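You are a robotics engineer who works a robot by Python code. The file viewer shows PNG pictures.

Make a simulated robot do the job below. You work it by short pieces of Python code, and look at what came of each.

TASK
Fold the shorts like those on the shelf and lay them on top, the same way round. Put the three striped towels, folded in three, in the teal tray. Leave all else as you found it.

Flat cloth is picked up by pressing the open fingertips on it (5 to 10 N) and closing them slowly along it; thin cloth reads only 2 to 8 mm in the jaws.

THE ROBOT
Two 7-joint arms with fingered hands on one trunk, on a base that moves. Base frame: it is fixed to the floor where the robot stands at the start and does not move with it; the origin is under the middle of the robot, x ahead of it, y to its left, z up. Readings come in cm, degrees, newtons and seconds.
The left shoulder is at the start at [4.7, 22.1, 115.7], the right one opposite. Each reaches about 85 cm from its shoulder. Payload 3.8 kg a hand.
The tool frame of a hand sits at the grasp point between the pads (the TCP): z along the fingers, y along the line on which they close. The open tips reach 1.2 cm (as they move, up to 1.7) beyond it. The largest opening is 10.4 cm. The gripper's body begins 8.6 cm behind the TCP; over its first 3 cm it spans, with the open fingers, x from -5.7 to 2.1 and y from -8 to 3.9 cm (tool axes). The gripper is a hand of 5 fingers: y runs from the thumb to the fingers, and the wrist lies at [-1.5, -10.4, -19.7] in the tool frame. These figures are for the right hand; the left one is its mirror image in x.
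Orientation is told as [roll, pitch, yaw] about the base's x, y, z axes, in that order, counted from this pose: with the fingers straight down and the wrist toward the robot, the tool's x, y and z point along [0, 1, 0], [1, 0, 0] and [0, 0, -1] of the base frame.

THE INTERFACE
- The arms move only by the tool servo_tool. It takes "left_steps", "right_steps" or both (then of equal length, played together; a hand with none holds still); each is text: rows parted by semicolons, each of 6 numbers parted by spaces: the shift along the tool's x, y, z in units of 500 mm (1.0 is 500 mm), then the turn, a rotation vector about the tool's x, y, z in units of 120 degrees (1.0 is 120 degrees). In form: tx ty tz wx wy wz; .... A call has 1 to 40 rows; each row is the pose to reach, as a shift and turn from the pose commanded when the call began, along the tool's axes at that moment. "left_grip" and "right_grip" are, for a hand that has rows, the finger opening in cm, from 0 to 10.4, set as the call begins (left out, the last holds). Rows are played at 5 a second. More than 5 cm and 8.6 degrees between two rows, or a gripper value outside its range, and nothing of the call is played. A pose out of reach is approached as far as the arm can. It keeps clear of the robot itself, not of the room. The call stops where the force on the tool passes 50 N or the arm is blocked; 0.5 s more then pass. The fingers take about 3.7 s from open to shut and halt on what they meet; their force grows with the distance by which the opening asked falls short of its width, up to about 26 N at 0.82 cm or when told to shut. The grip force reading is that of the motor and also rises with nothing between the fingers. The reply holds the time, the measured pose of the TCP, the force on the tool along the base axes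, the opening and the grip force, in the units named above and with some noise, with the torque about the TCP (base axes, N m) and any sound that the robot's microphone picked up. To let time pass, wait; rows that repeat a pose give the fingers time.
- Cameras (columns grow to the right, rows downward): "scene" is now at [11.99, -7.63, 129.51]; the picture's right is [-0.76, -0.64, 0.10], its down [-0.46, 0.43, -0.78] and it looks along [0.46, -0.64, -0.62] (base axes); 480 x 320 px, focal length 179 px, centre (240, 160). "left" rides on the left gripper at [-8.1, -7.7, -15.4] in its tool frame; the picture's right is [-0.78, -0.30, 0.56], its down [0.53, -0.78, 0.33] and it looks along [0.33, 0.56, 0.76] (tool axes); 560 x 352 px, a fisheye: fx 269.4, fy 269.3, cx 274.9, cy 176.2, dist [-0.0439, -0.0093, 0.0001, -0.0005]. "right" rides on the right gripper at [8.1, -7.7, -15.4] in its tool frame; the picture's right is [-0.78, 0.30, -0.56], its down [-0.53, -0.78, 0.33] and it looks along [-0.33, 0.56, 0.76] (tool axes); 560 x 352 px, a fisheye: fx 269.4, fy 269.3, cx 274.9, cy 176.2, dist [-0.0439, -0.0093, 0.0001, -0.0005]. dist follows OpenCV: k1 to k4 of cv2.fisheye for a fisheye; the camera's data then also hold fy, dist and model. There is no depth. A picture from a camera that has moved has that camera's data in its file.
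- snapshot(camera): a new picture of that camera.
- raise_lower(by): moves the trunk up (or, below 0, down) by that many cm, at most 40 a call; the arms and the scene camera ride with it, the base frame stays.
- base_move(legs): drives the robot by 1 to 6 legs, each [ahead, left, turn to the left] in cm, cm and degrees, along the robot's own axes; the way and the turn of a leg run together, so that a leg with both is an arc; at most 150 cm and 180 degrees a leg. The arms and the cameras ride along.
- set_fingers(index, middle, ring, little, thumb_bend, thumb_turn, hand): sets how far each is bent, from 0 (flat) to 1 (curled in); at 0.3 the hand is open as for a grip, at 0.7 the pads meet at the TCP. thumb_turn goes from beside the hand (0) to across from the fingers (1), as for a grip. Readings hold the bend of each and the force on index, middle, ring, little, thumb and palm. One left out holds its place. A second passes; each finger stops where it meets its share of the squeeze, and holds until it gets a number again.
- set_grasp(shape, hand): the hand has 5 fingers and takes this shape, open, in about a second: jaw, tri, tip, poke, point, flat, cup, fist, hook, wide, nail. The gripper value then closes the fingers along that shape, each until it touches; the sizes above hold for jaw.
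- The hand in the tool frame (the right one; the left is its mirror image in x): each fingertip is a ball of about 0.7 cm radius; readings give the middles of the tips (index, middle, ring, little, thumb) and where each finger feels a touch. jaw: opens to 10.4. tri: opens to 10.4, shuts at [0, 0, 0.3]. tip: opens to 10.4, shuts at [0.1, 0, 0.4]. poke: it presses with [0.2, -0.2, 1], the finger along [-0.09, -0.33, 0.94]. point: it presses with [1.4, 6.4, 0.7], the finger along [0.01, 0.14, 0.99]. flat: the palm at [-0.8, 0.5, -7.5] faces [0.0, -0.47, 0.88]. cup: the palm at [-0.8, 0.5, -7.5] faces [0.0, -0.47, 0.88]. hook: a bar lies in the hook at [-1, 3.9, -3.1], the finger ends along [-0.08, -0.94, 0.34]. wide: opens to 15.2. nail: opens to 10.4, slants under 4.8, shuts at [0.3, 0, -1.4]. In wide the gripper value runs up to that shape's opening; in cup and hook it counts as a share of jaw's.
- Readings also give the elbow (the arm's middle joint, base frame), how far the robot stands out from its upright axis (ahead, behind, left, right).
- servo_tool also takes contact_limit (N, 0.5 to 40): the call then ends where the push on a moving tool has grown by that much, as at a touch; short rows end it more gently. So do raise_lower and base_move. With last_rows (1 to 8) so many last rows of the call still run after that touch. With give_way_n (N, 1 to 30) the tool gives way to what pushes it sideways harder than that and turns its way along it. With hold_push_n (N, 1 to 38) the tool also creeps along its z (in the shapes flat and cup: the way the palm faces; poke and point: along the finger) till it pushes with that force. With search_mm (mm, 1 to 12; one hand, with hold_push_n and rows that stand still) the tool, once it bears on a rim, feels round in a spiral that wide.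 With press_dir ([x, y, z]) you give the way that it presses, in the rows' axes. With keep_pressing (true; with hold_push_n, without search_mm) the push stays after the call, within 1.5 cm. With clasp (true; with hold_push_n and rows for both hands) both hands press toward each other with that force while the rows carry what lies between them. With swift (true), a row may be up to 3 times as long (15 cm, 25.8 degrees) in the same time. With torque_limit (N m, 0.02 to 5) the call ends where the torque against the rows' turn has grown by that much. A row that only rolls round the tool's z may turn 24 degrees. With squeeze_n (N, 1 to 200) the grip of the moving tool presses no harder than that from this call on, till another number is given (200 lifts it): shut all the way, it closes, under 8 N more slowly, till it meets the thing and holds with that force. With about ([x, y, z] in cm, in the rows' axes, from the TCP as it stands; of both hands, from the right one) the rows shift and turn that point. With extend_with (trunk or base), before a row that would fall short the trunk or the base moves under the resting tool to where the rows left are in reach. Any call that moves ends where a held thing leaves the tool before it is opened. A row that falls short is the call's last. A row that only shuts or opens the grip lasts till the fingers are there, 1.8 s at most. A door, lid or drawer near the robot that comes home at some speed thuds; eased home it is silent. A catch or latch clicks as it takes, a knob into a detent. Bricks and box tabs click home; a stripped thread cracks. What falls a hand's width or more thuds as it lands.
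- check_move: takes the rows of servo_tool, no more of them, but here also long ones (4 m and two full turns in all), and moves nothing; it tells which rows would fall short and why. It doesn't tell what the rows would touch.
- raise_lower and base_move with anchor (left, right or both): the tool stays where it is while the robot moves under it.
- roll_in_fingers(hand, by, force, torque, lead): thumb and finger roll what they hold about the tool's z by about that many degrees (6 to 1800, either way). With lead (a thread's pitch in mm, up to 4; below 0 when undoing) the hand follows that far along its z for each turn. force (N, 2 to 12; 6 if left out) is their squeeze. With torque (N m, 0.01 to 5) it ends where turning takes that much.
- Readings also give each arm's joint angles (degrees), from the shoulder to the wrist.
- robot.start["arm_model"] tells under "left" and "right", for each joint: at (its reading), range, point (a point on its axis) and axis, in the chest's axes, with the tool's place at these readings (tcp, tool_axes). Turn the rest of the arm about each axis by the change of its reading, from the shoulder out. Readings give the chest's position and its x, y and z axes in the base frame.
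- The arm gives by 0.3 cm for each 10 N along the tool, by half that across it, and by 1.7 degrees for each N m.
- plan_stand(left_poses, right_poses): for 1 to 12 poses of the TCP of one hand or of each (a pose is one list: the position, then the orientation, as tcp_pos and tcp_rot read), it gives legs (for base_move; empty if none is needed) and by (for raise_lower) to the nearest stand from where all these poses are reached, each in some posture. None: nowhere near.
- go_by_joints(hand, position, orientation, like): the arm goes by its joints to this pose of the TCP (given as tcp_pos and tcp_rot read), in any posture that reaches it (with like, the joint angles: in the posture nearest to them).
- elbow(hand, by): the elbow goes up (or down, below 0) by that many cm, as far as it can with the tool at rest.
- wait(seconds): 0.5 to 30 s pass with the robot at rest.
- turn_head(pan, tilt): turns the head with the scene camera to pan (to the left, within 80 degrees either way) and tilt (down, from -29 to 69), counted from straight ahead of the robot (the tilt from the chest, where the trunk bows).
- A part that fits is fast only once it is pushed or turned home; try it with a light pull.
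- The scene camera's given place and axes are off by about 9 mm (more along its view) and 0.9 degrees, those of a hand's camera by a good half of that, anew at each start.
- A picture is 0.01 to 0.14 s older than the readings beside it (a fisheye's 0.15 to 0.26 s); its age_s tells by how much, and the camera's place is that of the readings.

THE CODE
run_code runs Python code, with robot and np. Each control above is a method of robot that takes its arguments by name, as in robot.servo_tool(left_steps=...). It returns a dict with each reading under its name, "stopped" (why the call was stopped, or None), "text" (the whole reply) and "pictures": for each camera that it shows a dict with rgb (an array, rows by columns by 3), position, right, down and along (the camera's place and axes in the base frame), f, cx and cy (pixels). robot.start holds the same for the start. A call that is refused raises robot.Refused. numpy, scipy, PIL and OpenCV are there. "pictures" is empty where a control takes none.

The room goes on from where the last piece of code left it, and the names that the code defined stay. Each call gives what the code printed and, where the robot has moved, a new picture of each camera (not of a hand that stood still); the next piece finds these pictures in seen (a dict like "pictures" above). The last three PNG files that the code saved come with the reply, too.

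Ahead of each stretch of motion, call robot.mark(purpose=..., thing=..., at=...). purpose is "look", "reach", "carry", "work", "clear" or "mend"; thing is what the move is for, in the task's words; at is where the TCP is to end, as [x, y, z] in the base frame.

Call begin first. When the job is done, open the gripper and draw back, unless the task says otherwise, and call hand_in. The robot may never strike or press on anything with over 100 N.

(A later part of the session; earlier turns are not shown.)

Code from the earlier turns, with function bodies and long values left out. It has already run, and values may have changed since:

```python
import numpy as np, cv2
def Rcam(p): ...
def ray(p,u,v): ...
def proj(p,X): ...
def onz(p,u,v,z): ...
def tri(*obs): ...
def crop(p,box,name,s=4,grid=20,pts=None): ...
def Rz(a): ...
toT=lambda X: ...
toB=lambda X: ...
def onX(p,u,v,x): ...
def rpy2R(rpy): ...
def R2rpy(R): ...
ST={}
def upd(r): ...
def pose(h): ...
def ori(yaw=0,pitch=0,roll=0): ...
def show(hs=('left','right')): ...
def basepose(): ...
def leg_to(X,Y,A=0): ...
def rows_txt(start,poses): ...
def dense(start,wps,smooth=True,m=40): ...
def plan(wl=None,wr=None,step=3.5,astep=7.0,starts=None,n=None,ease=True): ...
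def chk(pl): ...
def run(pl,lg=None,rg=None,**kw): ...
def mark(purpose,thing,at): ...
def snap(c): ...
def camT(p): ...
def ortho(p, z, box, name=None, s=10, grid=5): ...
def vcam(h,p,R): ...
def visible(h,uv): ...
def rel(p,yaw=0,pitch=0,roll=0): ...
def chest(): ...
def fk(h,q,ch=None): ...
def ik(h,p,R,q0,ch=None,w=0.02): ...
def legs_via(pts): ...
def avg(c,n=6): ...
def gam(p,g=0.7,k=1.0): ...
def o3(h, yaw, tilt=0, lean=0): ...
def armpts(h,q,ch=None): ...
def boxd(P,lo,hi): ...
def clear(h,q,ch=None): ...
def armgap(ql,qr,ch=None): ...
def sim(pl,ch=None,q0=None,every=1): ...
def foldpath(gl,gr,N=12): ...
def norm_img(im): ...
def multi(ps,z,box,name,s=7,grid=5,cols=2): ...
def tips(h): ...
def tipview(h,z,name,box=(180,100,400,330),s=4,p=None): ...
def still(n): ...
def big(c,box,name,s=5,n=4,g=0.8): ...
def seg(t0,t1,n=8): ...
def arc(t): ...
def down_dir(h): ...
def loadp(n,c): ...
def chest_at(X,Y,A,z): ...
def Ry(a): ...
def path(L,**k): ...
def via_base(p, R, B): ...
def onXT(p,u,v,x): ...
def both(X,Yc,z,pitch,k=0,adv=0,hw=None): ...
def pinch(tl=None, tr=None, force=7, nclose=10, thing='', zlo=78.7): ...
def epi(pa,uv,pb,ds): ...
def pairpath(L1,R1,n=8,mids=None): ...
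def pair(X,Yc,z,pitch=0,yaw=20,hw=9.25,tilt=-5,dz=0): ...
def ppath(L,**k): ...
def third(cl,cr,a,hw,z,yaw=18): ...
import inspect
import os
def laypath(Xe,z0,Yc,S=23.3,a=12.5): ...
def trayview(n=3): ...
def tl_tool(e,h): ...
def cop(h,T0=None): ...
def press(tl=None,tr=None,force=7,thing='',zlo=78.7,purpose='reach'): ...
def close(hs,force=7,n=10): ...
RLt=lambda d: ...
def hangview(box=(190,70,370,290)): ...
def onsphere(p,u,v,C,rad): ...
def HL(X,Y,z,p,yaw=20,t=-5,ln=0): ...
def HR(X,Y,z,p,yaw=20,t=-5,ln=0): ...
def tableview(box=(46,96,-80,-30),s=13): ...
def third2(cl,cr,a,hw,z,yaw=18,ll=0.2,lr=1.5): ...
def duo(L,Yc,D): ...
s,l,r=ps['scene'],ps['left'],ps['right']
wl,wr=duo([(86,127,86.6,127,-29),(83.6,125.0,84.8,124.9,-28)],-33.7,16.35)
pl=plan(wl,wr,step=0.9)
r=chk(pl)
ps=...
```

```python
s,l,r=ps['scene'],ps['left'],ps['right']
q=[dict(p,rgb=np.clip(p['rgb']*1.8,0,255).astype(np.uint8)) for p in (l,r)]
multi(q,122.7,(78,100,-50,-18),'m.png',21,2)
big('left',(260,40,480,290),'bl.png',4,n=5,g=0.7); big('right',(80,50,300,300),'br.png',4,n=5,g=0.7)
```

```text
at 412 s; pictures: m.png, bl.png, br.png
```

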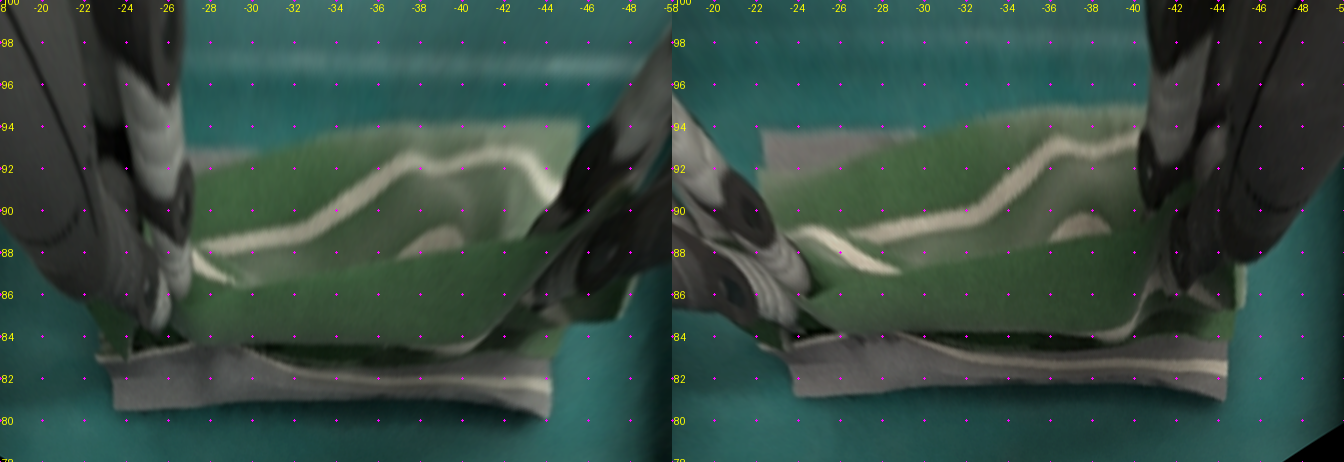

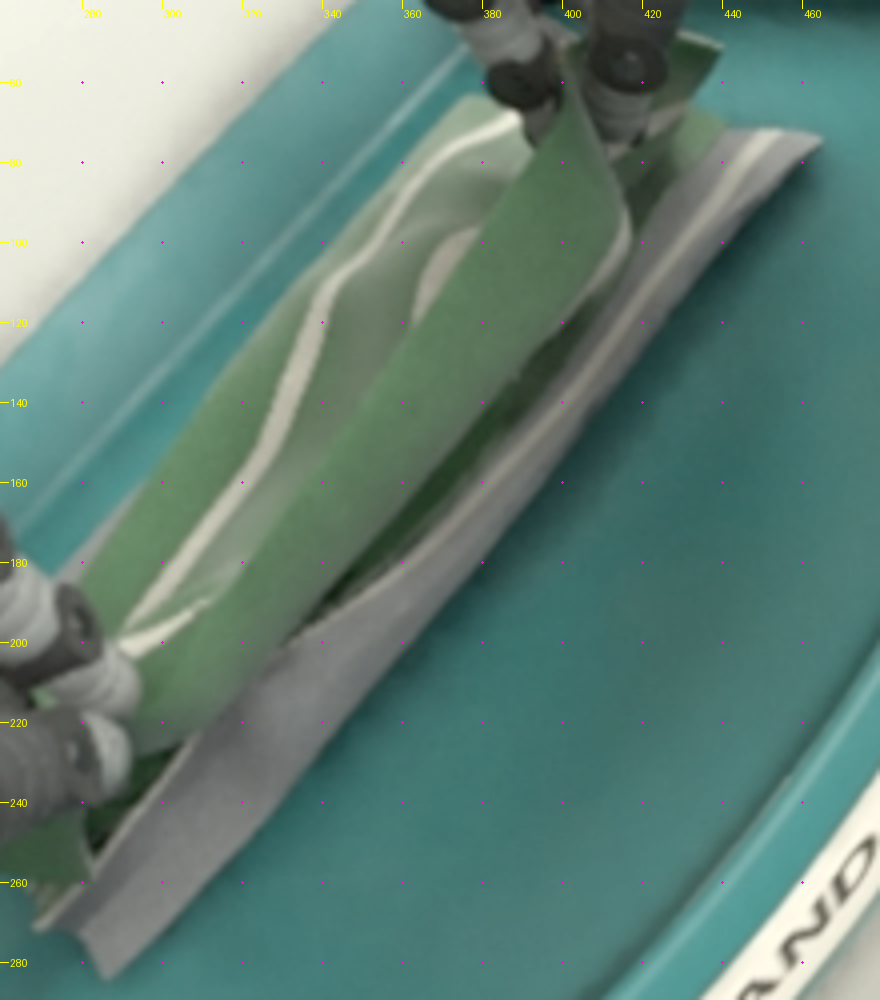

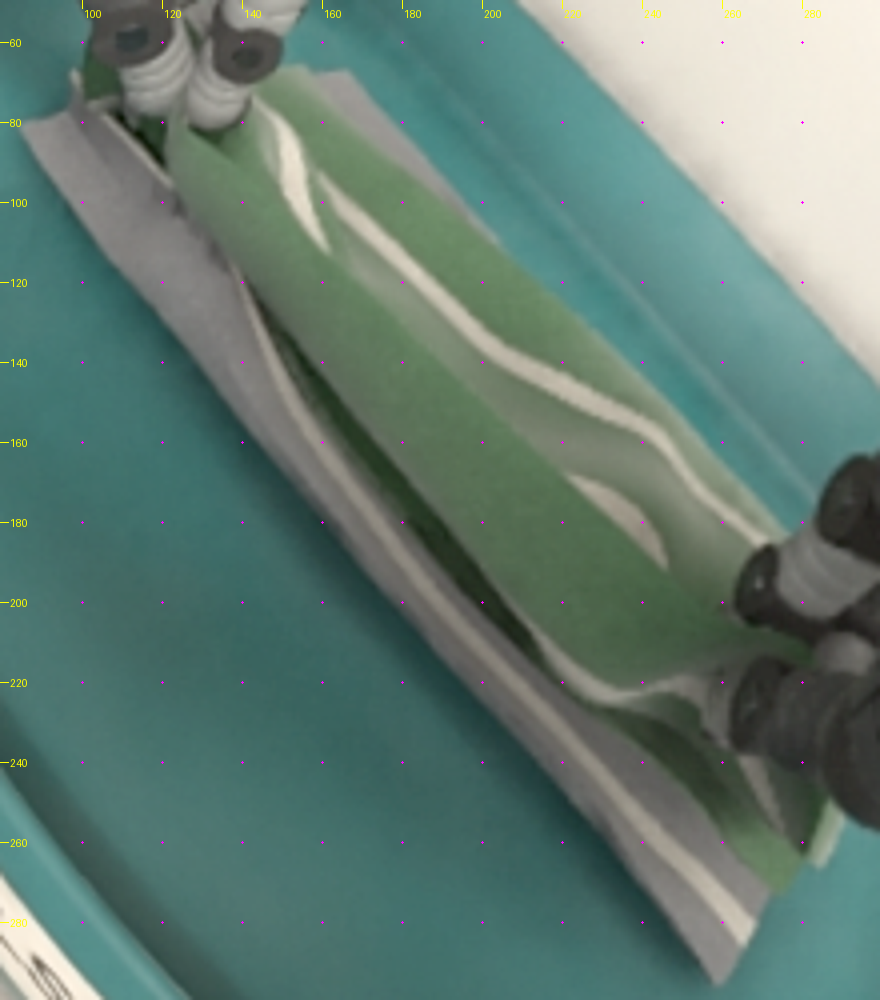

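```python
wl,wr=duo([(82.2,124.8,84.1,124.7,-28)],-33.6,16.3)
pl=plan(wl,wr,step=0.6); mark('work','green striped towel',wr[-1][0]); run(pl); show(); ps=trayview()
s,l,r=ps['scene'],ps['left'],ps['right']
q=[dict(p,rgb=np.clip(p['rgb']*1.8,0,255).astype(np.uint8)) for p in (l,r)]
multi(q,122.7,(78,100,-50,-18),'m.png',21,2)
big('left',(260,40,480,290),'bl.png',4,n=3,g=0.7); big('right',(80,50,300,300),'br.png',4,n=3,g=0.7)
```

```text
t 412.8 stopped None
left [ 82.26 -25.46 124.68] [  5.4 -25.7 -22.5] F [ 0.58 -1.07 -0.1 ] open 0.0 gf 25.9 ff [0.0, 0.1, 0.0, 0.1, 0.0, 0.0] elb [ 42.08   1.89 127.89] q [87.0, 53.6, -68.5, 100.9, 57.6, -53.3, 30.2]
right [ 84.15 -41.67 124.9 ] [ -5.  -26.4  22.5] F [0.14 1.42 0.2 ] open 0.0 gf 26.1 ff [0.1, 0.0, 0.0, 0.0, 0.0, 0.1] elb [ 49.99 -72.7  124.01] q [79.4, 21.7, -57.9, 88.5, 35.8, -66.7, 35.7]
at 413 s; pictures: scene, right, left, m.png, bl.png, br.png
```

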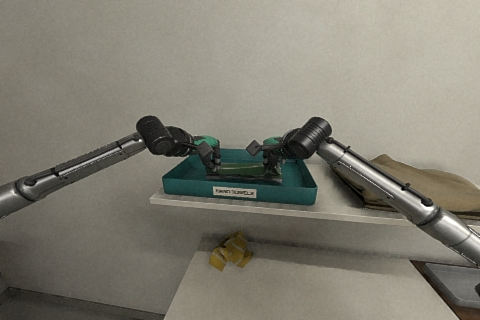

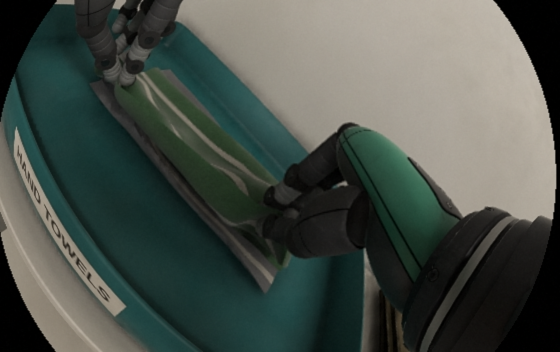

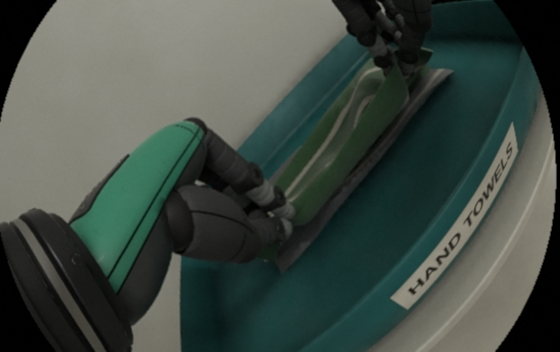

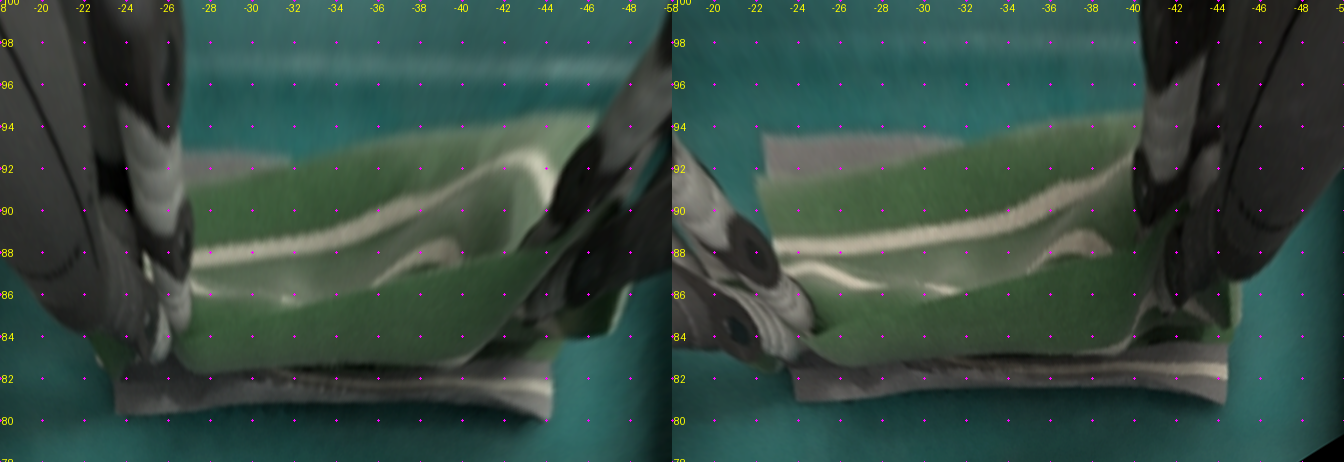

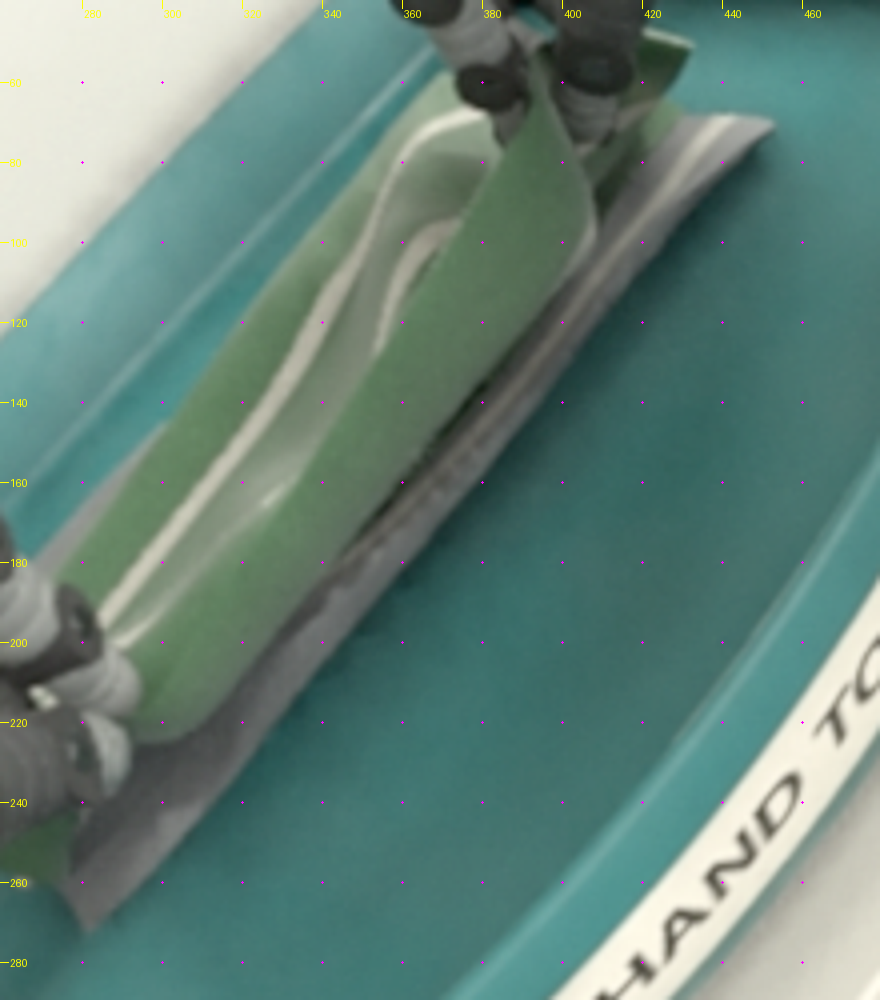

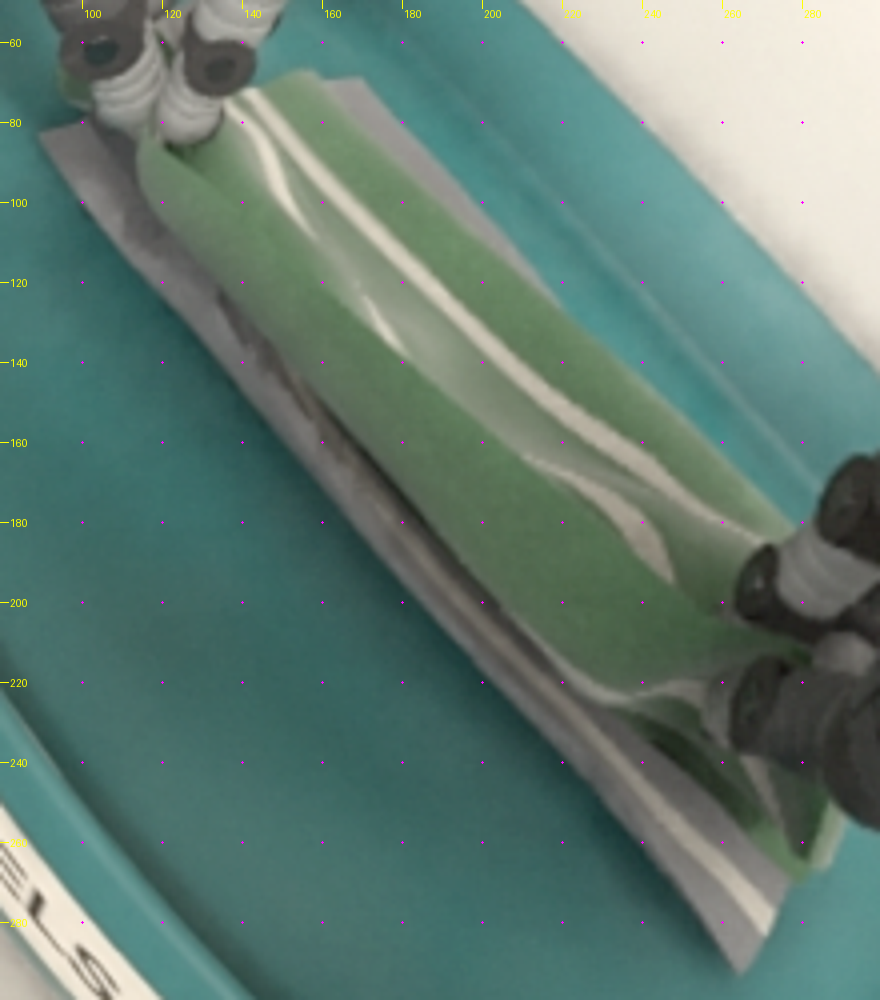

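```python
wl,wr=duo([(80.2,125.8,82.0,125.8,-28),(78.8,128.3,80.4,128.3,-26),(79.5,135,80,135,-21)],-33.6,16.8)
mark('clear','green striped towel',wr[-1][0])
upd(robot.servo_tool(left_steps=still(1),right_steps=still(1),left_grip=4.0,right_grip=4.4)); show()
run(plan(wl,wr,step=1.3)); show()
ps=trayview()
s,l,r=ps['scene'],ps['left'],ps['right']
q=[dict(p,rgb=np.clip(p['rgb']*1.7,0,255).astype(np.uint8)) for p in (l,r)]
multi(q,122.7,(76,102,-52,-16),'m.png',17,2)
big('left',(270,80,490,310),'bl.png',4,n=4,g=0.7); big('scene',(195,145,295,195),'a.png',11,n=8)
```

```text
t 414.0 stopped None
left [ 82.18 -25.47 124.73] [  5.4 -25.7 -22.5] F [ 0.5   0.38 -0.1 ] open 4.06 gf 0.1 ff [0.1, 0.1, 0.0, 0.0, 0.0, 0.0] elb [ 41.99   1.87 127.91] q [87.1, 53.7, -68.5, 101.0, 57.7, -53.4, 30.2]
right [ 84.16 -41.71 124.91] [ -5.  -26.3  22.5] F [0.28 0.1  0.2 ] open 4.37 gf 0.1 ff [0.0, 0.1, 0.0, 0.0, 0.1, 0.0] elb [ 50.02 -72.77 123.98] q [79.4, 21.8, -57.9, 88.5, 35.8, -66.7, 35.7]
t 416.6 stopped None
left [ 79.5  -25.23 134.85] [  2.4 -19.7 -21.4] F [ 0.09  0.35 -0.4 ] open 4.06 gf 0.0 ff [0.0, 0.0, 0.0, 0.1, 0.0, 0.0] elb [ 43.71  -0.07 132.2 ] q [98.3, 47.8, -62.4, 92.5, 71.6, -70.9, 22.9]
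right [ 80.   -41.9  135.15] [ -2.3 -19.5  21. ] F [0.31 0.32 0.3 ] open 4.37 gf 0.0 ff [0.1, 0.1, 0.0, 0.0, 0.0, 0.0] elb [ 50.84 -70.58 130.43] q [92.2, 17.2, -52.1, 82.9, 48.4, -82.7, 31.9]
at 417 s; pictures: scene, right, left, m.png, bl.png, a.png
```

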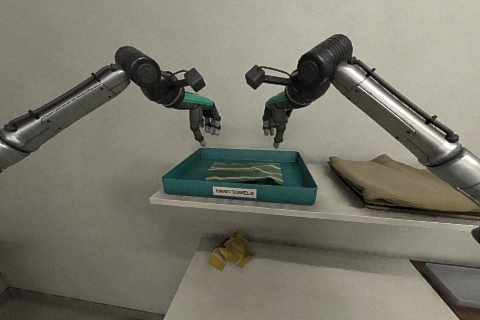

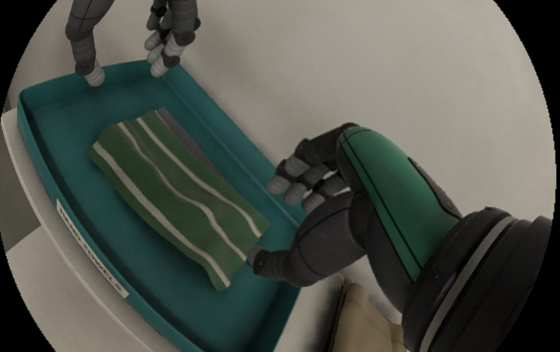

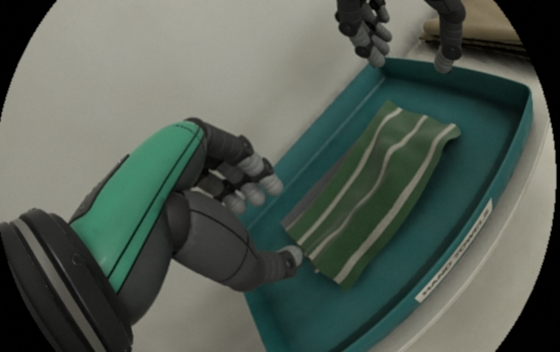

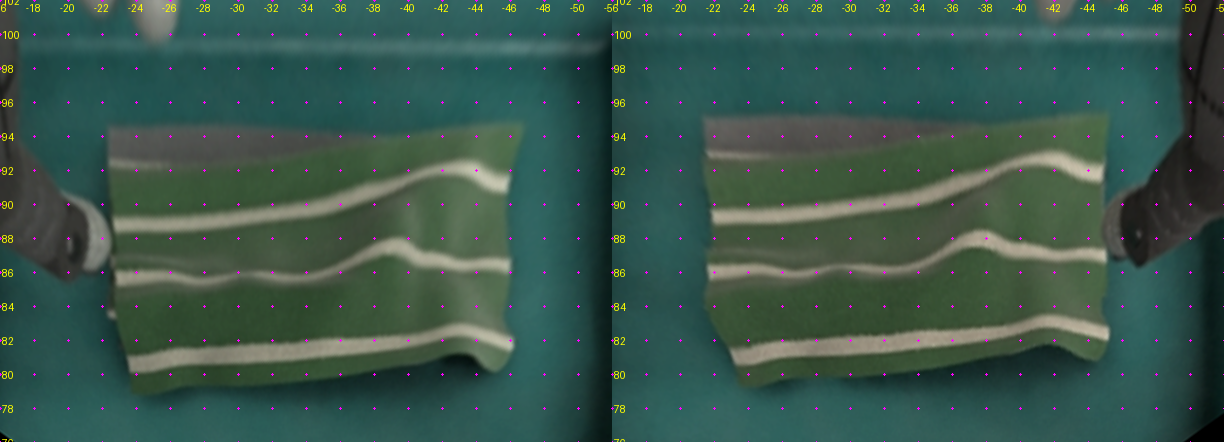

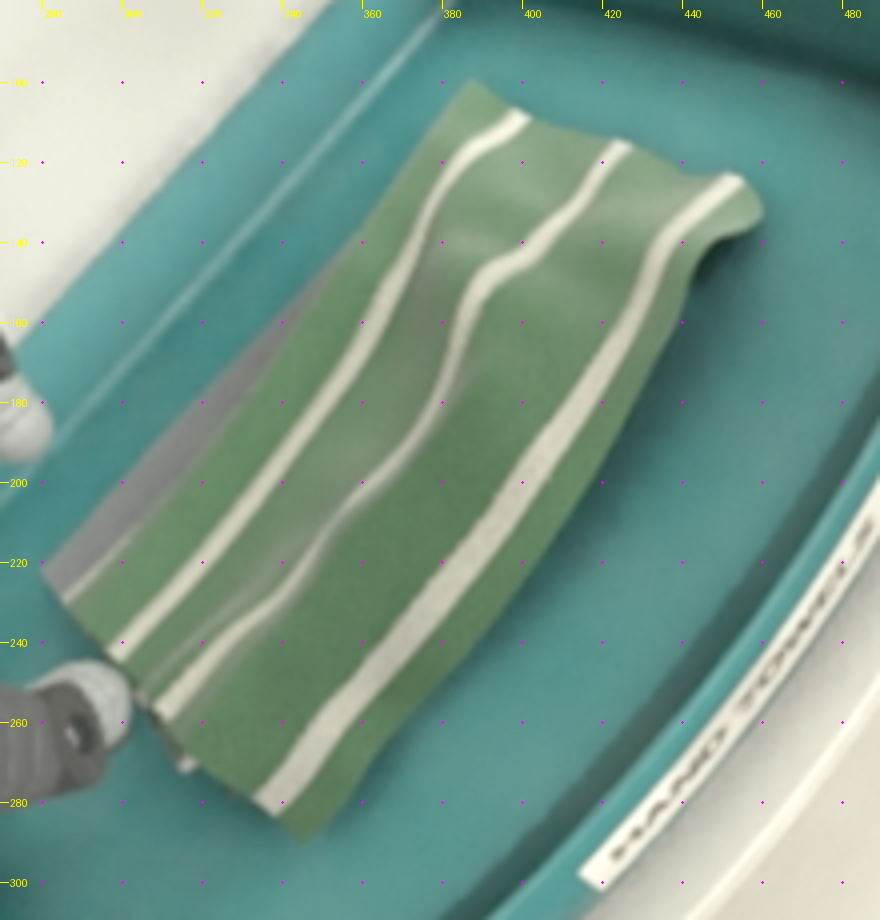

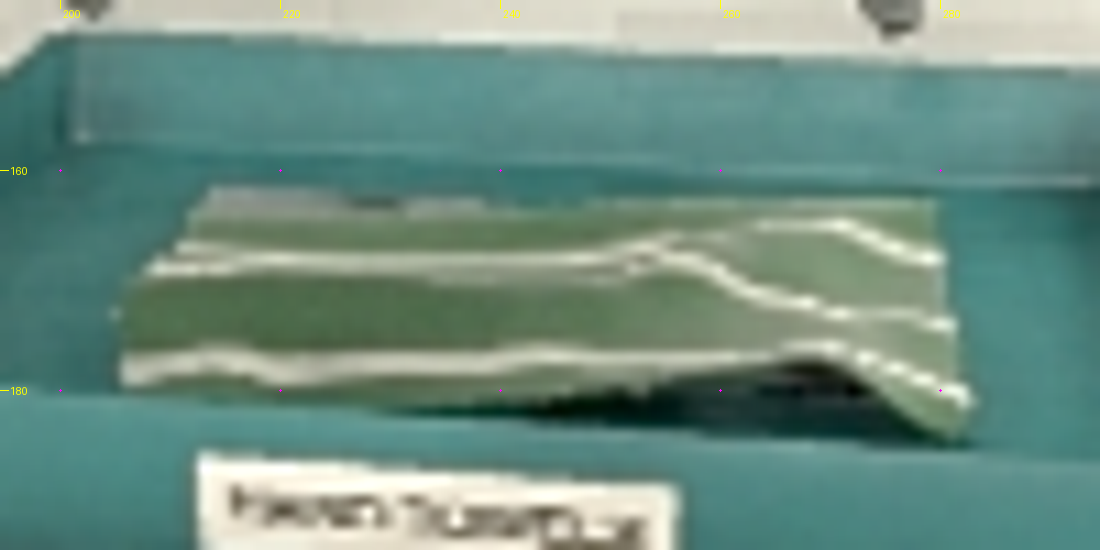

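```python
pr=big('right',(80,90,300,310),'br.png',4,n=4,g=0.7); s=avg('scene',6); l=avg('left',4); r=pr
for nm,a,b,c in (('s4L',(208,169),(309,258),(119,124)),('hump',(255.5,167.5),(390,150),(206,209)),('farR',(279.3,163),(387,100),(270,225)),('s3 hump',(269,165),(384,120),None),('s3L',(211,167),(298,243),(137,118)),('s5L',(206,177.5),(336,281),(95,145)),('s5R',(282.5,181),(454,124),(226,283)),('s4R',(281,174),(425,116),(245,258)),('s3R',(280,168),(400,109),(261,236)),('s5hump',(269,176),(434,143),None),('frontL',(206,179.5),(346,290),(86,155))):
    obs=[(s,*a),(l,*b)]+([(r,*c)] if c else []); print(nm,tri(*obs))
```

```text
s4L (array([ 85.47, -22.5 , 122.88]), [0.24, 0.32, 0.41])
hump (array([ 86.32, -38.09, 124.03]), [0.4, 0.5, 0.7])
farR (array([ 94.43, -46.01, 122.82]), [0.48, 0.51, 0.9])
s3 hump (array([ 92.01, -42.82, 122.67]), [0.21, 0.21])
s3L (array([ 89.31, -22.26, 122.15]), [0.35, 0.37, 0.56])
s5L (array([ 81.34, -23.11, 121.64]), [0.15, 0.27, 0.32])
s5R (array([ 82.61, -46.21, 121.52]), [0.55, 0.73, 1.15])
s4R (array([ 87.63, -46.17, 121.48]), [0.48, 0.56, 0.98])
s3R (array([ 92.68, -46.17, 121.5 ]), [0.48, 0.5, 0.95])
s5hump (array([ 82.64, -42.57, 122.57]), [0.04, 0.04])
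frontL (array([ 79.52, -23.63, 121.72]), [0.03, 0.1, 0.12])
at 417 s; pictures: br.png
```

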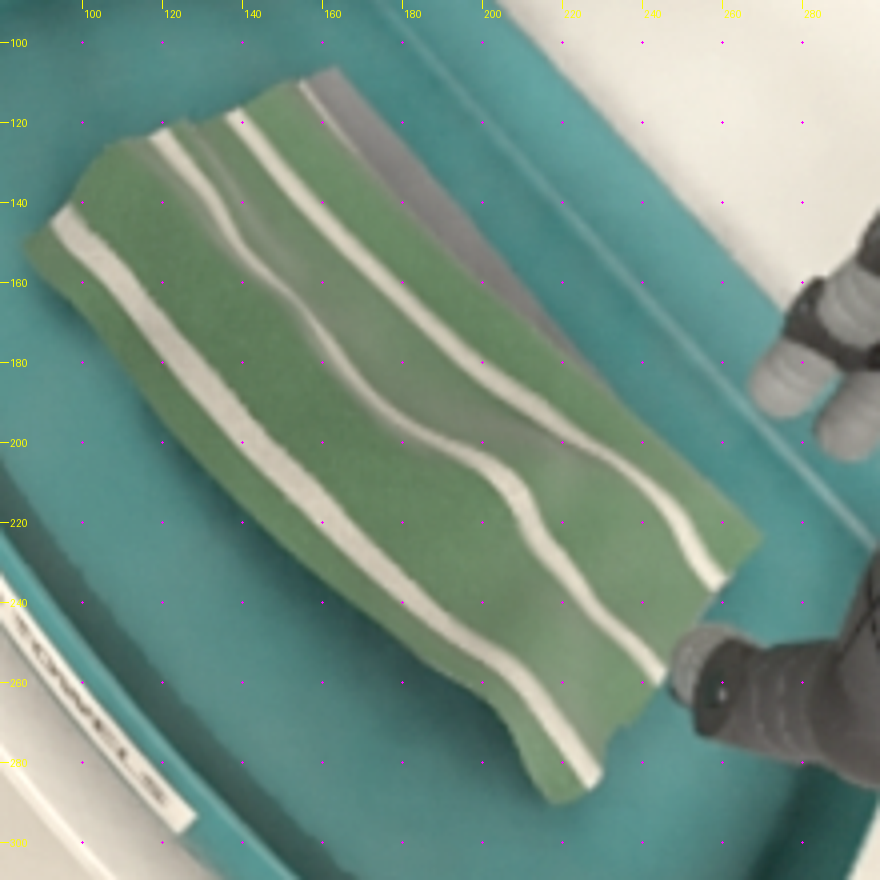

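```python
robot.mark(purpose='look',thing='yellow striped towel',at=[round(float(v),1) for v in ST['left_tcp_pos']])
upd(robot.turn_head(pan=8,tilt=45))
p=avg('scene',12); PS1=p
q=dict(p,rgb=np.clip(p['rgb']*1.7,0,255).astype(np.uint8))
crop(q,(200,122,262,175),'a.png',16,10)
ortho(q,78.4,(80,106,-42,-14),'o.png',30,2)
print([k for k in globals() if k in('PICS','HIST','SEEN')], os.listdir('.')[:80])
```

```text
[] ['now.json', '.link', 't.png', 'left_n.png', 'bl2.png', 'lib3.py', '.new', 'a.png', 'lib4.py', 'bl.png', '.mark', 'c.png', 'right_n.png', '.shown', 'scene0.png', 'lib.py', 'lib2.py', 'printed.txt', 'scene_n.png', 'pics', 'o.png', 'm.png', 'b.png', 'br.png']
at 418 s; pictures: scene, a.png, o.png
```

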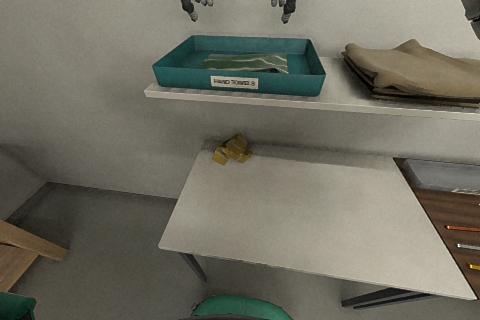

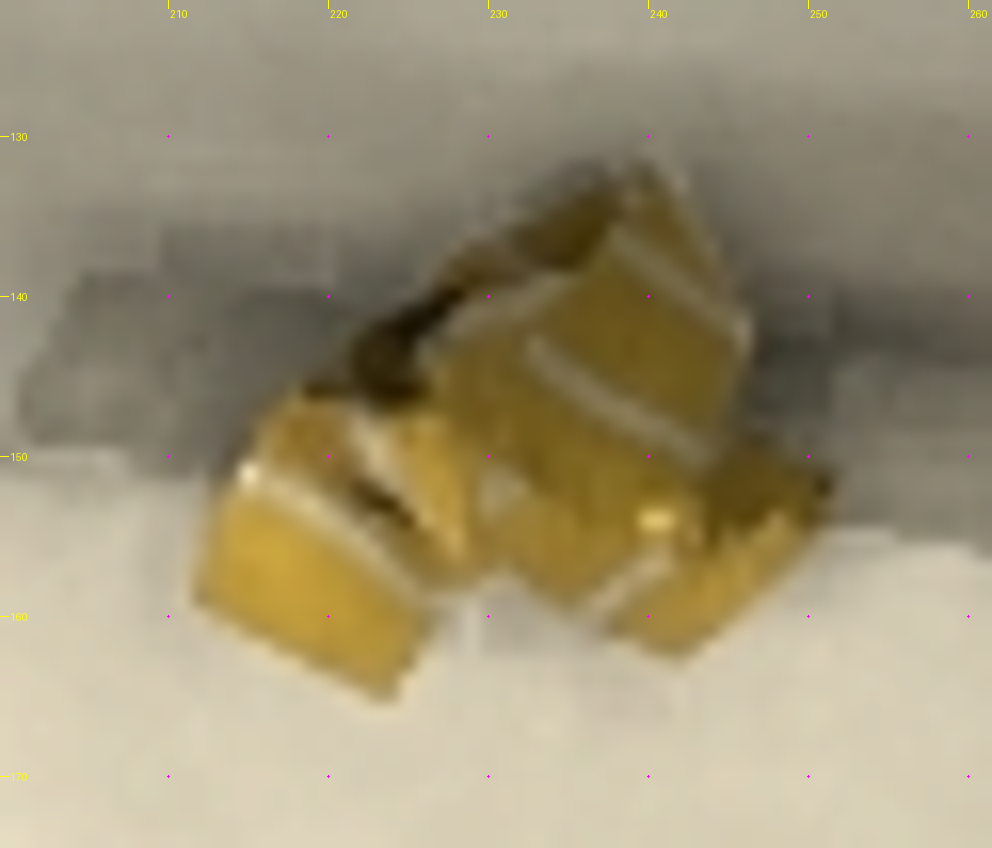

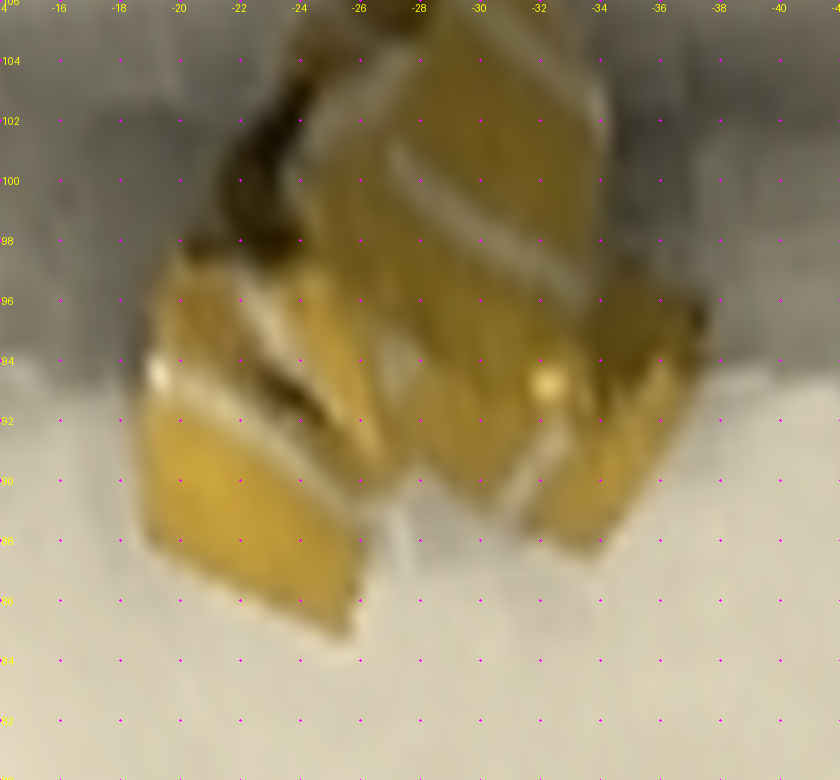

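```python
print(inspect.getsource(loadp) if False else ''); fs=sorted(os.listdir('pics')); print(len(fs),fs[-12:])
import re
ns=sorted({int(re.findall(r'\d+',f)[0]) for f in fs if re.findall(r'\d+',f)})
C=np.array([92,-28,80.]); cand=[]
for n in ns:
    for c in ('left','right'):
        try: p=loadp(n,c)
        except Exception as e: continue
        u,v=proj(p,C); d=np.linalg.norm(np.array(p['position'])-C)
        if 40<u<520 and 20<v<335 and (C-p['position'])@np.array(p['along'])>0: cand.append((round(d),n,c,int(u),int(v),np.round(p['position'])))
for x in sorted(cand,key=lambda t:t[0])[:30]: print(x)
```

```text
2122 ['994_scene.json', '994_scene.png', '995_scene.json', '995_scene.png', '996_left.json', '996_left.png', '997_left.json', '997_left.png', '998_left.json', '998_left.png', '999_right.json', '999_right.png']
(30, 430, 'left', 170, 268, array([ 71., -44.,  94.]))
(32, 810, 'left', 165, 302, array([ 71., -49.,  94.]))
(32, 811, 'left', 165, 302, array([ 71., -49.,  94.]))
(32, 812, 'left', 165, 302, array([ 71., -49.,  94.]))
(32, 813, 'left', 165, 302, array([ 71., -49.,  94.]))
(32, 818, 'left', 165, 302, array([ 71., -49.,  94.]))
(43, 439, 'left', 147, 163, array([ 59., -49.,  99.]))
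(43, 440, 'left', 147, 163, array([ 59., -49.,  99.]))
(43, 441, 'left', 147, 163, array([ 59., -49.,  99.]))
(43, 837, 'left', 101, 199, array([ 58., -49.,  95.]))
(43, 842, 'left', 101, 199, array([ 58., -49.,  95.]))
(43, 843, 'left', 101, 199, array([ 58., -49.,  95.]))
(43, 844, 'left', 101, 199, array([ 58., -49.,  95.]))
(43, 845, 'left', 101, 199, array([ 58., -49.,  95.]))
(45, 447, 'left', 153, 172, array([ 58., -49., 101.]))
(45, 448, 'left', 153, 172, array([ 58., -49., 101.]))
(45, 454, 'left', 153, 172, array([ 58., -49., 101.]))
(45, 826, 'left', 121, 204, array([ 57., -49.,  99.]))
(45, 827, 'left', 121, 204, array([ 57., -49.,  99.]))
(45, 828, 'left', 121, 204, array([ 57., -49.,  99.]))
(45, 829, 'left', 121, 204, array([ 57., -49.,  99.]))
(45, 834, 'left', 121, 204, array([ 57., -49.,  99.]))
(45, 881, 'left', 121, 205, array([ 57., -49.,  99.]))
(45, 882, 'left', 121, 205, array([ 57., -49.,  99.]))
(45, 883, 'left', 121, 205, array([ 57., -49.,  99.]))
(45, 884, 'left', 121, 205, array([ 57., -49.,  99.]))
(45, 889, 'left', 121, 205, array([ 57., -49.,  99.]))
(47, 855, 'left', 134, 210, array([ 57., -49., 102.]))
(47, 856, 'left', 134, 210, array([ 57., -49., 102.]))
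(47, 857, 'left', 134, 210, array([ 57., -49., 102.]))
at 418 s; pictures: none, as the robot has not moved
```

```python
print(basepose(),chest()[0])
def test(h,p,R,X,Y,z,A=0,q0=None):
    ch=chest_at(X,Y,A,z); best=None
    for q in ([q0] if q0 is not None else ([[50,35,-78,80,32,-100,130],[55,20,-90,60,20,-45,70],[40,20,-40,60,30,-60,60]] if h=='left' else [[10,38,-28,90,37,-44,7],[50,20,-80,60,30,-60,100],[55,10,-90,50,20,-40,70]])):
        qq,e=ik(h,np.array(p,float),R,np.array(q,float),ch,w=0.005)
        if best is None or e<best[1]-0.02: best=(qq,e)
    return np.round(best[1],1),np.round(best[0]),clear(h,best[0],ch)
for X,Y,z in ((20.4,-42,128.4),(20.4,-42,116),(26,-42,128.4),(26,-42,116),(26,-42,108)):
    print(X,Y,z,'L c2',test('left',(90,-33,79),o3('left',55,-12,0),X,Y,z))
    print(X,Y,z,'L c1 y60',test('left',(87.5,-23,79),o3('left',62,-8,0),X,Y,z))
    print(X,Y,z,'R c1',test('right',(87.8,-23.5,79.4),o3('right',-20,-20,0),X,Y,z))
```

```text
(np.float64(20.370268869111136), np.float64(-42.11243457935105), np.float64(-0.10000000000000142)) [ 18.38 -42.04 128.45]
20.4 -42 128.4 L c2 (np.float64(3.7), array([ 61.,  -9., -77.,  11.,  20., -45., 108.]), array([10.5,  6.4, 12.6]))
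20.4 -42 128.4 L c1 y60 (np.float64(1.8), array([ 62.,  -3., -69.,  11.,  18., -52., 103.]), array([10. ,  6.1, 13.7]))
20.4 -42 128.4 R c1 (np.float64(7.9), array([ 59., -23., -88.,  12.,  18., -26., 103.]), array([13. ,  7.8, 16.6]))
20.4 -42 116 L c2 (np.float64(0.0), array([ 75.,   4., -78.,  43.,  28., -75., 106.]), array([12.2,  5.5,  9.9]))
20.4 -42 116 L c1 y60 (np.float64(0.0), array([ 73.,  19., -76.,  57.,  29., -83., 107.]), array([12.9,  5.7, 11.4]))
20.4 -42 116 R c1 (np.float64(1.9), array([ 76., -23., -90.,  20.,  38., -44.,  92.]), array([13.3,  5.4, 12.3]))
26 -42 128.4 L c2 (np.float64(0.1), array([ 61., -11., -82.,  11.,  24., -53., 109.]), array([ 7.1,  5.5, 10. ]))
26 -42 128.4 L c1 y60 (np.float64(0.0), array([ 59.,  13., -82.,  43.,  25., -68., 114.]), array([ 7.7,  5.7, 11.4]))
26 -42 128.4 R c1 (np.float64(4.3), array([ 57., -23., -90.,  16.,  19., -32., 104.]), array([10.1,  6.5, 13.8]))
26 -42 116 L c2 (np.float64(0.0), array([ 70.,  15., -78.,  67.,  25., -85., 114.]), array([12.5,  5.5,  9.9]))
26 -42 116 L c1 y60 (np.float64(0.0), array([ 68.,  29., -76.,  78.,  28., -90., 113.]), array([12.8,  5.7, 11.4]))
26 -42 116 R c1 (np.float64(0.0), array([ 57., -23., -46.,  40.,  -9., -61.,  82.]), array([14. ,  5.3, 11.1]))
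26 -42 108 L c2 (np.float64(0.0), array([ 76.,  18., -74.,  75.,  29., -94., 110.]), array([13.4,  5.5,  9.9]))
26 -42 108 L c1 y60 (np.float64(0.0), array([  72.,   31.,  -69.,   84.,   30., -100.,  109.]), array([13. ,  5.7, 11.4]))
26 -42 108 R c1 (np.float64(0.0), array([ 60., -21., -44.,  52.,  -5., -73.,  77.]), array([14. ,  5.3, 11.1]))
at 418 s; pictures: none, as the robot has not moved
```

```python
wl=[([71.5,-25,137],Ry(-10)@o3('left',-10,0)),([62.5,-25,131.5],o3('left',0,0)),([61.5,-28,116],o3('left',22,-3)),([62,-30,103],o3('left',40,-6))]
wr=[([71.5,-46,137],Ry(-10)@o3('right',15,-5)),([62.5,-54,131.5],o3('right',12,-12)),([59.5,-66,120],o3('right',10,-28)),([58,-74,108],o3('right',10,-45))]
pl=plan(wl,wr,step=4.0,astep=8); r=chk(pl); q=sim(pl,every=3)
if 'short' not in r['text']:
    mark('reach','yellow striped towel',[84,-33,87]); run(pl,lg=4.4,rg=6.8); upd(robot.raise_lower(by=-12)); show(); print(chest()[0])
    Ry2=o3('left',55,-10,0)
    wl=[([74,-32,89],o3('left',50,-9,0)),([85.5,-32.5,87],Ry2)]
    pl=plan(wl=wl,step=3.2); r=chk(pl); q=sim(pl,every=3)
```

```text
every row is in reach
left fingertips at the last pose, as now bent (base frame): [[51.6, -48.2, 102.7], [51.1, -46.6, 102.5], [50.5, -44.9, 102.7], [50.1, -43.4, 103.7], [46.2, -49.6, 102.7]]
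right fingertips at the last pose, as now bent (base frame): [[33.7, -88.7, 108.3], [33.5, -89.9, 107.1], [33.2, -91.3, 106.1], [33.2, -93.3, 106.0], [27.7, -88.3, 108.0]]
0  | l [ 78 -25 135] e0.0 q[100  48 -63  95  71 -75  26] el[ 43   0 133] c[14.2 48.2 21. ] | r [ 78 -43 135] e0.0 q[ 92  19 -51  86  50 -86  34] el[ 51 -71 131] c[14.4 46.1 20.5] gap 4.4
3  | l [ 69 -25 135] e0.0 q[106  50 -63 105  76 -95  44] el[ 42   1 135] c[14.2 49.2 29.6] | r [ 69 -48 135] e0.0 q[  90   28  -43  101   63 -104   44] el[ 49 -76 130] c[14.1 45.5 29.4] gap 7.1
6  | l [ 62 -25 129] e0.0 q[ 103   55  -64  120   79 -102   63] el[ 41   2 133] c[ 9.5 48.9 35.9] | r [ 62 -56 130] e0.0 q[  73   44  -29  118   76 -105   51] el[ 44 -84 124] c[ 9.6 40.  35.8] gap 14.5
9  | l [ 62 -27 119] e0.0 q[  94   54  -73  131   66 -103   89] el[ 42   2 130] c[ 3.3 45.6 36.9] | r [ 60 -64 122] e0.0 q[ 30  57   4 127  84 -91  40] el[ 32 -89 116] c[ 5.  34.5 37.8] gap 23.1
12  | l [ 62 -29 108] e0.0 q[  84   48  -84  131   50 -104  111] el[ 44   0 126] c[ 4.9 35.1 37.2] | r [ 59 -71 113] e0.0 q[  1  41  29 121  85 -91  19] el[ 25 -84 107] c[ 5.7 30.2 39.2] gap 29.2
14  | l [ 62 -30 103] e0.0 q[  79   44  -89  127   44 -105  121] el[ 45  -2 123] c[ 6.6 29.8 37.3] | r [ 58 -74 108] e0.0 q[ -4  35  33 113  88 -91   8] el[ 22 -82 105] c[ 7.3 28.6 39.7] gap 30.2
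t 423.7 stopped None
left [ 61.92 -30.    91.15] [-5.9  0.1 39.9] F [-0.04  0.73 -0.5 ] open 4.39 gf 0.0 ff [0.0, 0.0, 0.0, 0.0, 0.1, 0.1] elb [ 45.87  -2.07 105.  ] q [67.3, 43.2, -72.3, 133.0, 34.7, -115.3, 114.4]
right [ 57.93 -74.15  96.36] [44.6  0.2  9.9] F [-0.06 -0.13  0.3 ] open 6.7 gf 0.1 ff [0.1, 0.0, 0.1, 0.0, 0.1, 0.0] elb [ 21.48 -84.22  94.71] q [-8.5, 39.7, 38.7, 118.2, 94.8, -86.7, 9.3]
[ 21.22 -42.06 116.31]
every row is in reach
left fingertips at the last pose, as now bent (base frame): [[73.1, -57.4, 86.6], [72.1, -56.0, 86.3], [71.1, -54.6, 86.4], [70.3, -53.1, 87.3], [68.0, -60.3, 86.6]]
0  | l [ 63 -30  91] e0.0 q[  68   42  -73  130   34 -114  114] el[ 46  -3 105] c[10.  17.7 35.9] gap 28.9
3  | l [ 72 -32  89] e0.0 q[  70   33  -73  109   31 -108  114] el[ 49  -7 105] c[ 6.8 16.  27.4] gap 32.0
6  | l [ 81 -32  88] e0.0 q[ 74  23 -73  85  29 -99 110] el[ 51 -11 105] c[ 4.4 14.4 18.7] gap 32.2
8  | l [ 86 -32  87] e0.0 q[ 76  16 -73  69  29 -93 107] el[ 52 -15 106] c[ 5.2 13.6 14.4] gap 32.2
at 424 s; pictures: scene, right, left
```

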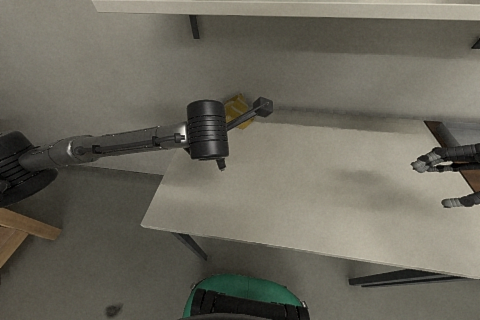

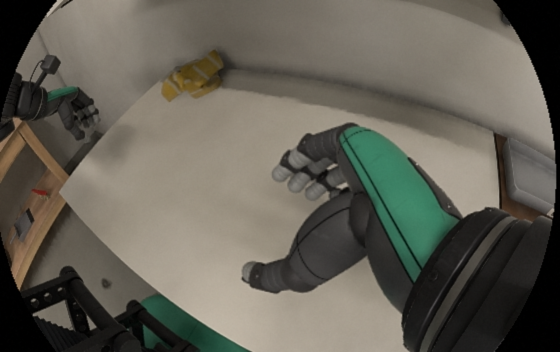

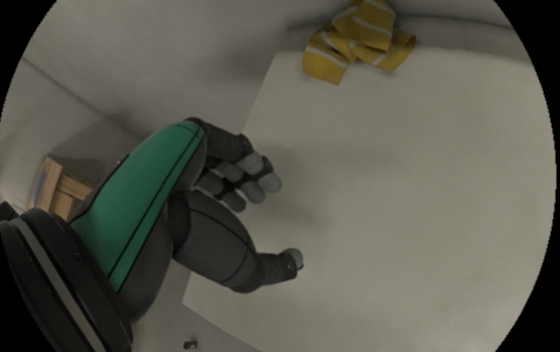

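```python
wl=[([74,-31,88.5],o3('left',50,-9,0)),([83.5,-31,85.5],Ry2)]
run(plan(wl=wl,step=3.0)); show(['left'])
pL=avg('left',6); q=dict(pL,rgb=np.clip(pL['rgb']*1.7,0,255).astype(np.uint8))
crop(q,(230,20,500,260),'b.png',4,20); ortho(q,78.3,(80,104,-42,-14),'o.png',32,2); print(pL['position'])
```

```text
t 425.9 stopped None
left [ 83.58 -30.97  85.39] [-9.8 -0.1 54.9] F [-0.    0.32 -0.2 ] open 4.39 gf 0.1 ff [0.1, 0.0, 0.0, 0.0, 0.1, 0.0] elb [ 51.67 -12.14 105.7 ] q [74.8, 21.2, -76.2, 76.7, 30.3, -93.2, 110.1]
[ 83.5  -40.47 101.84]
at 426 s; pictures: scene, left, b.png, o.png
```

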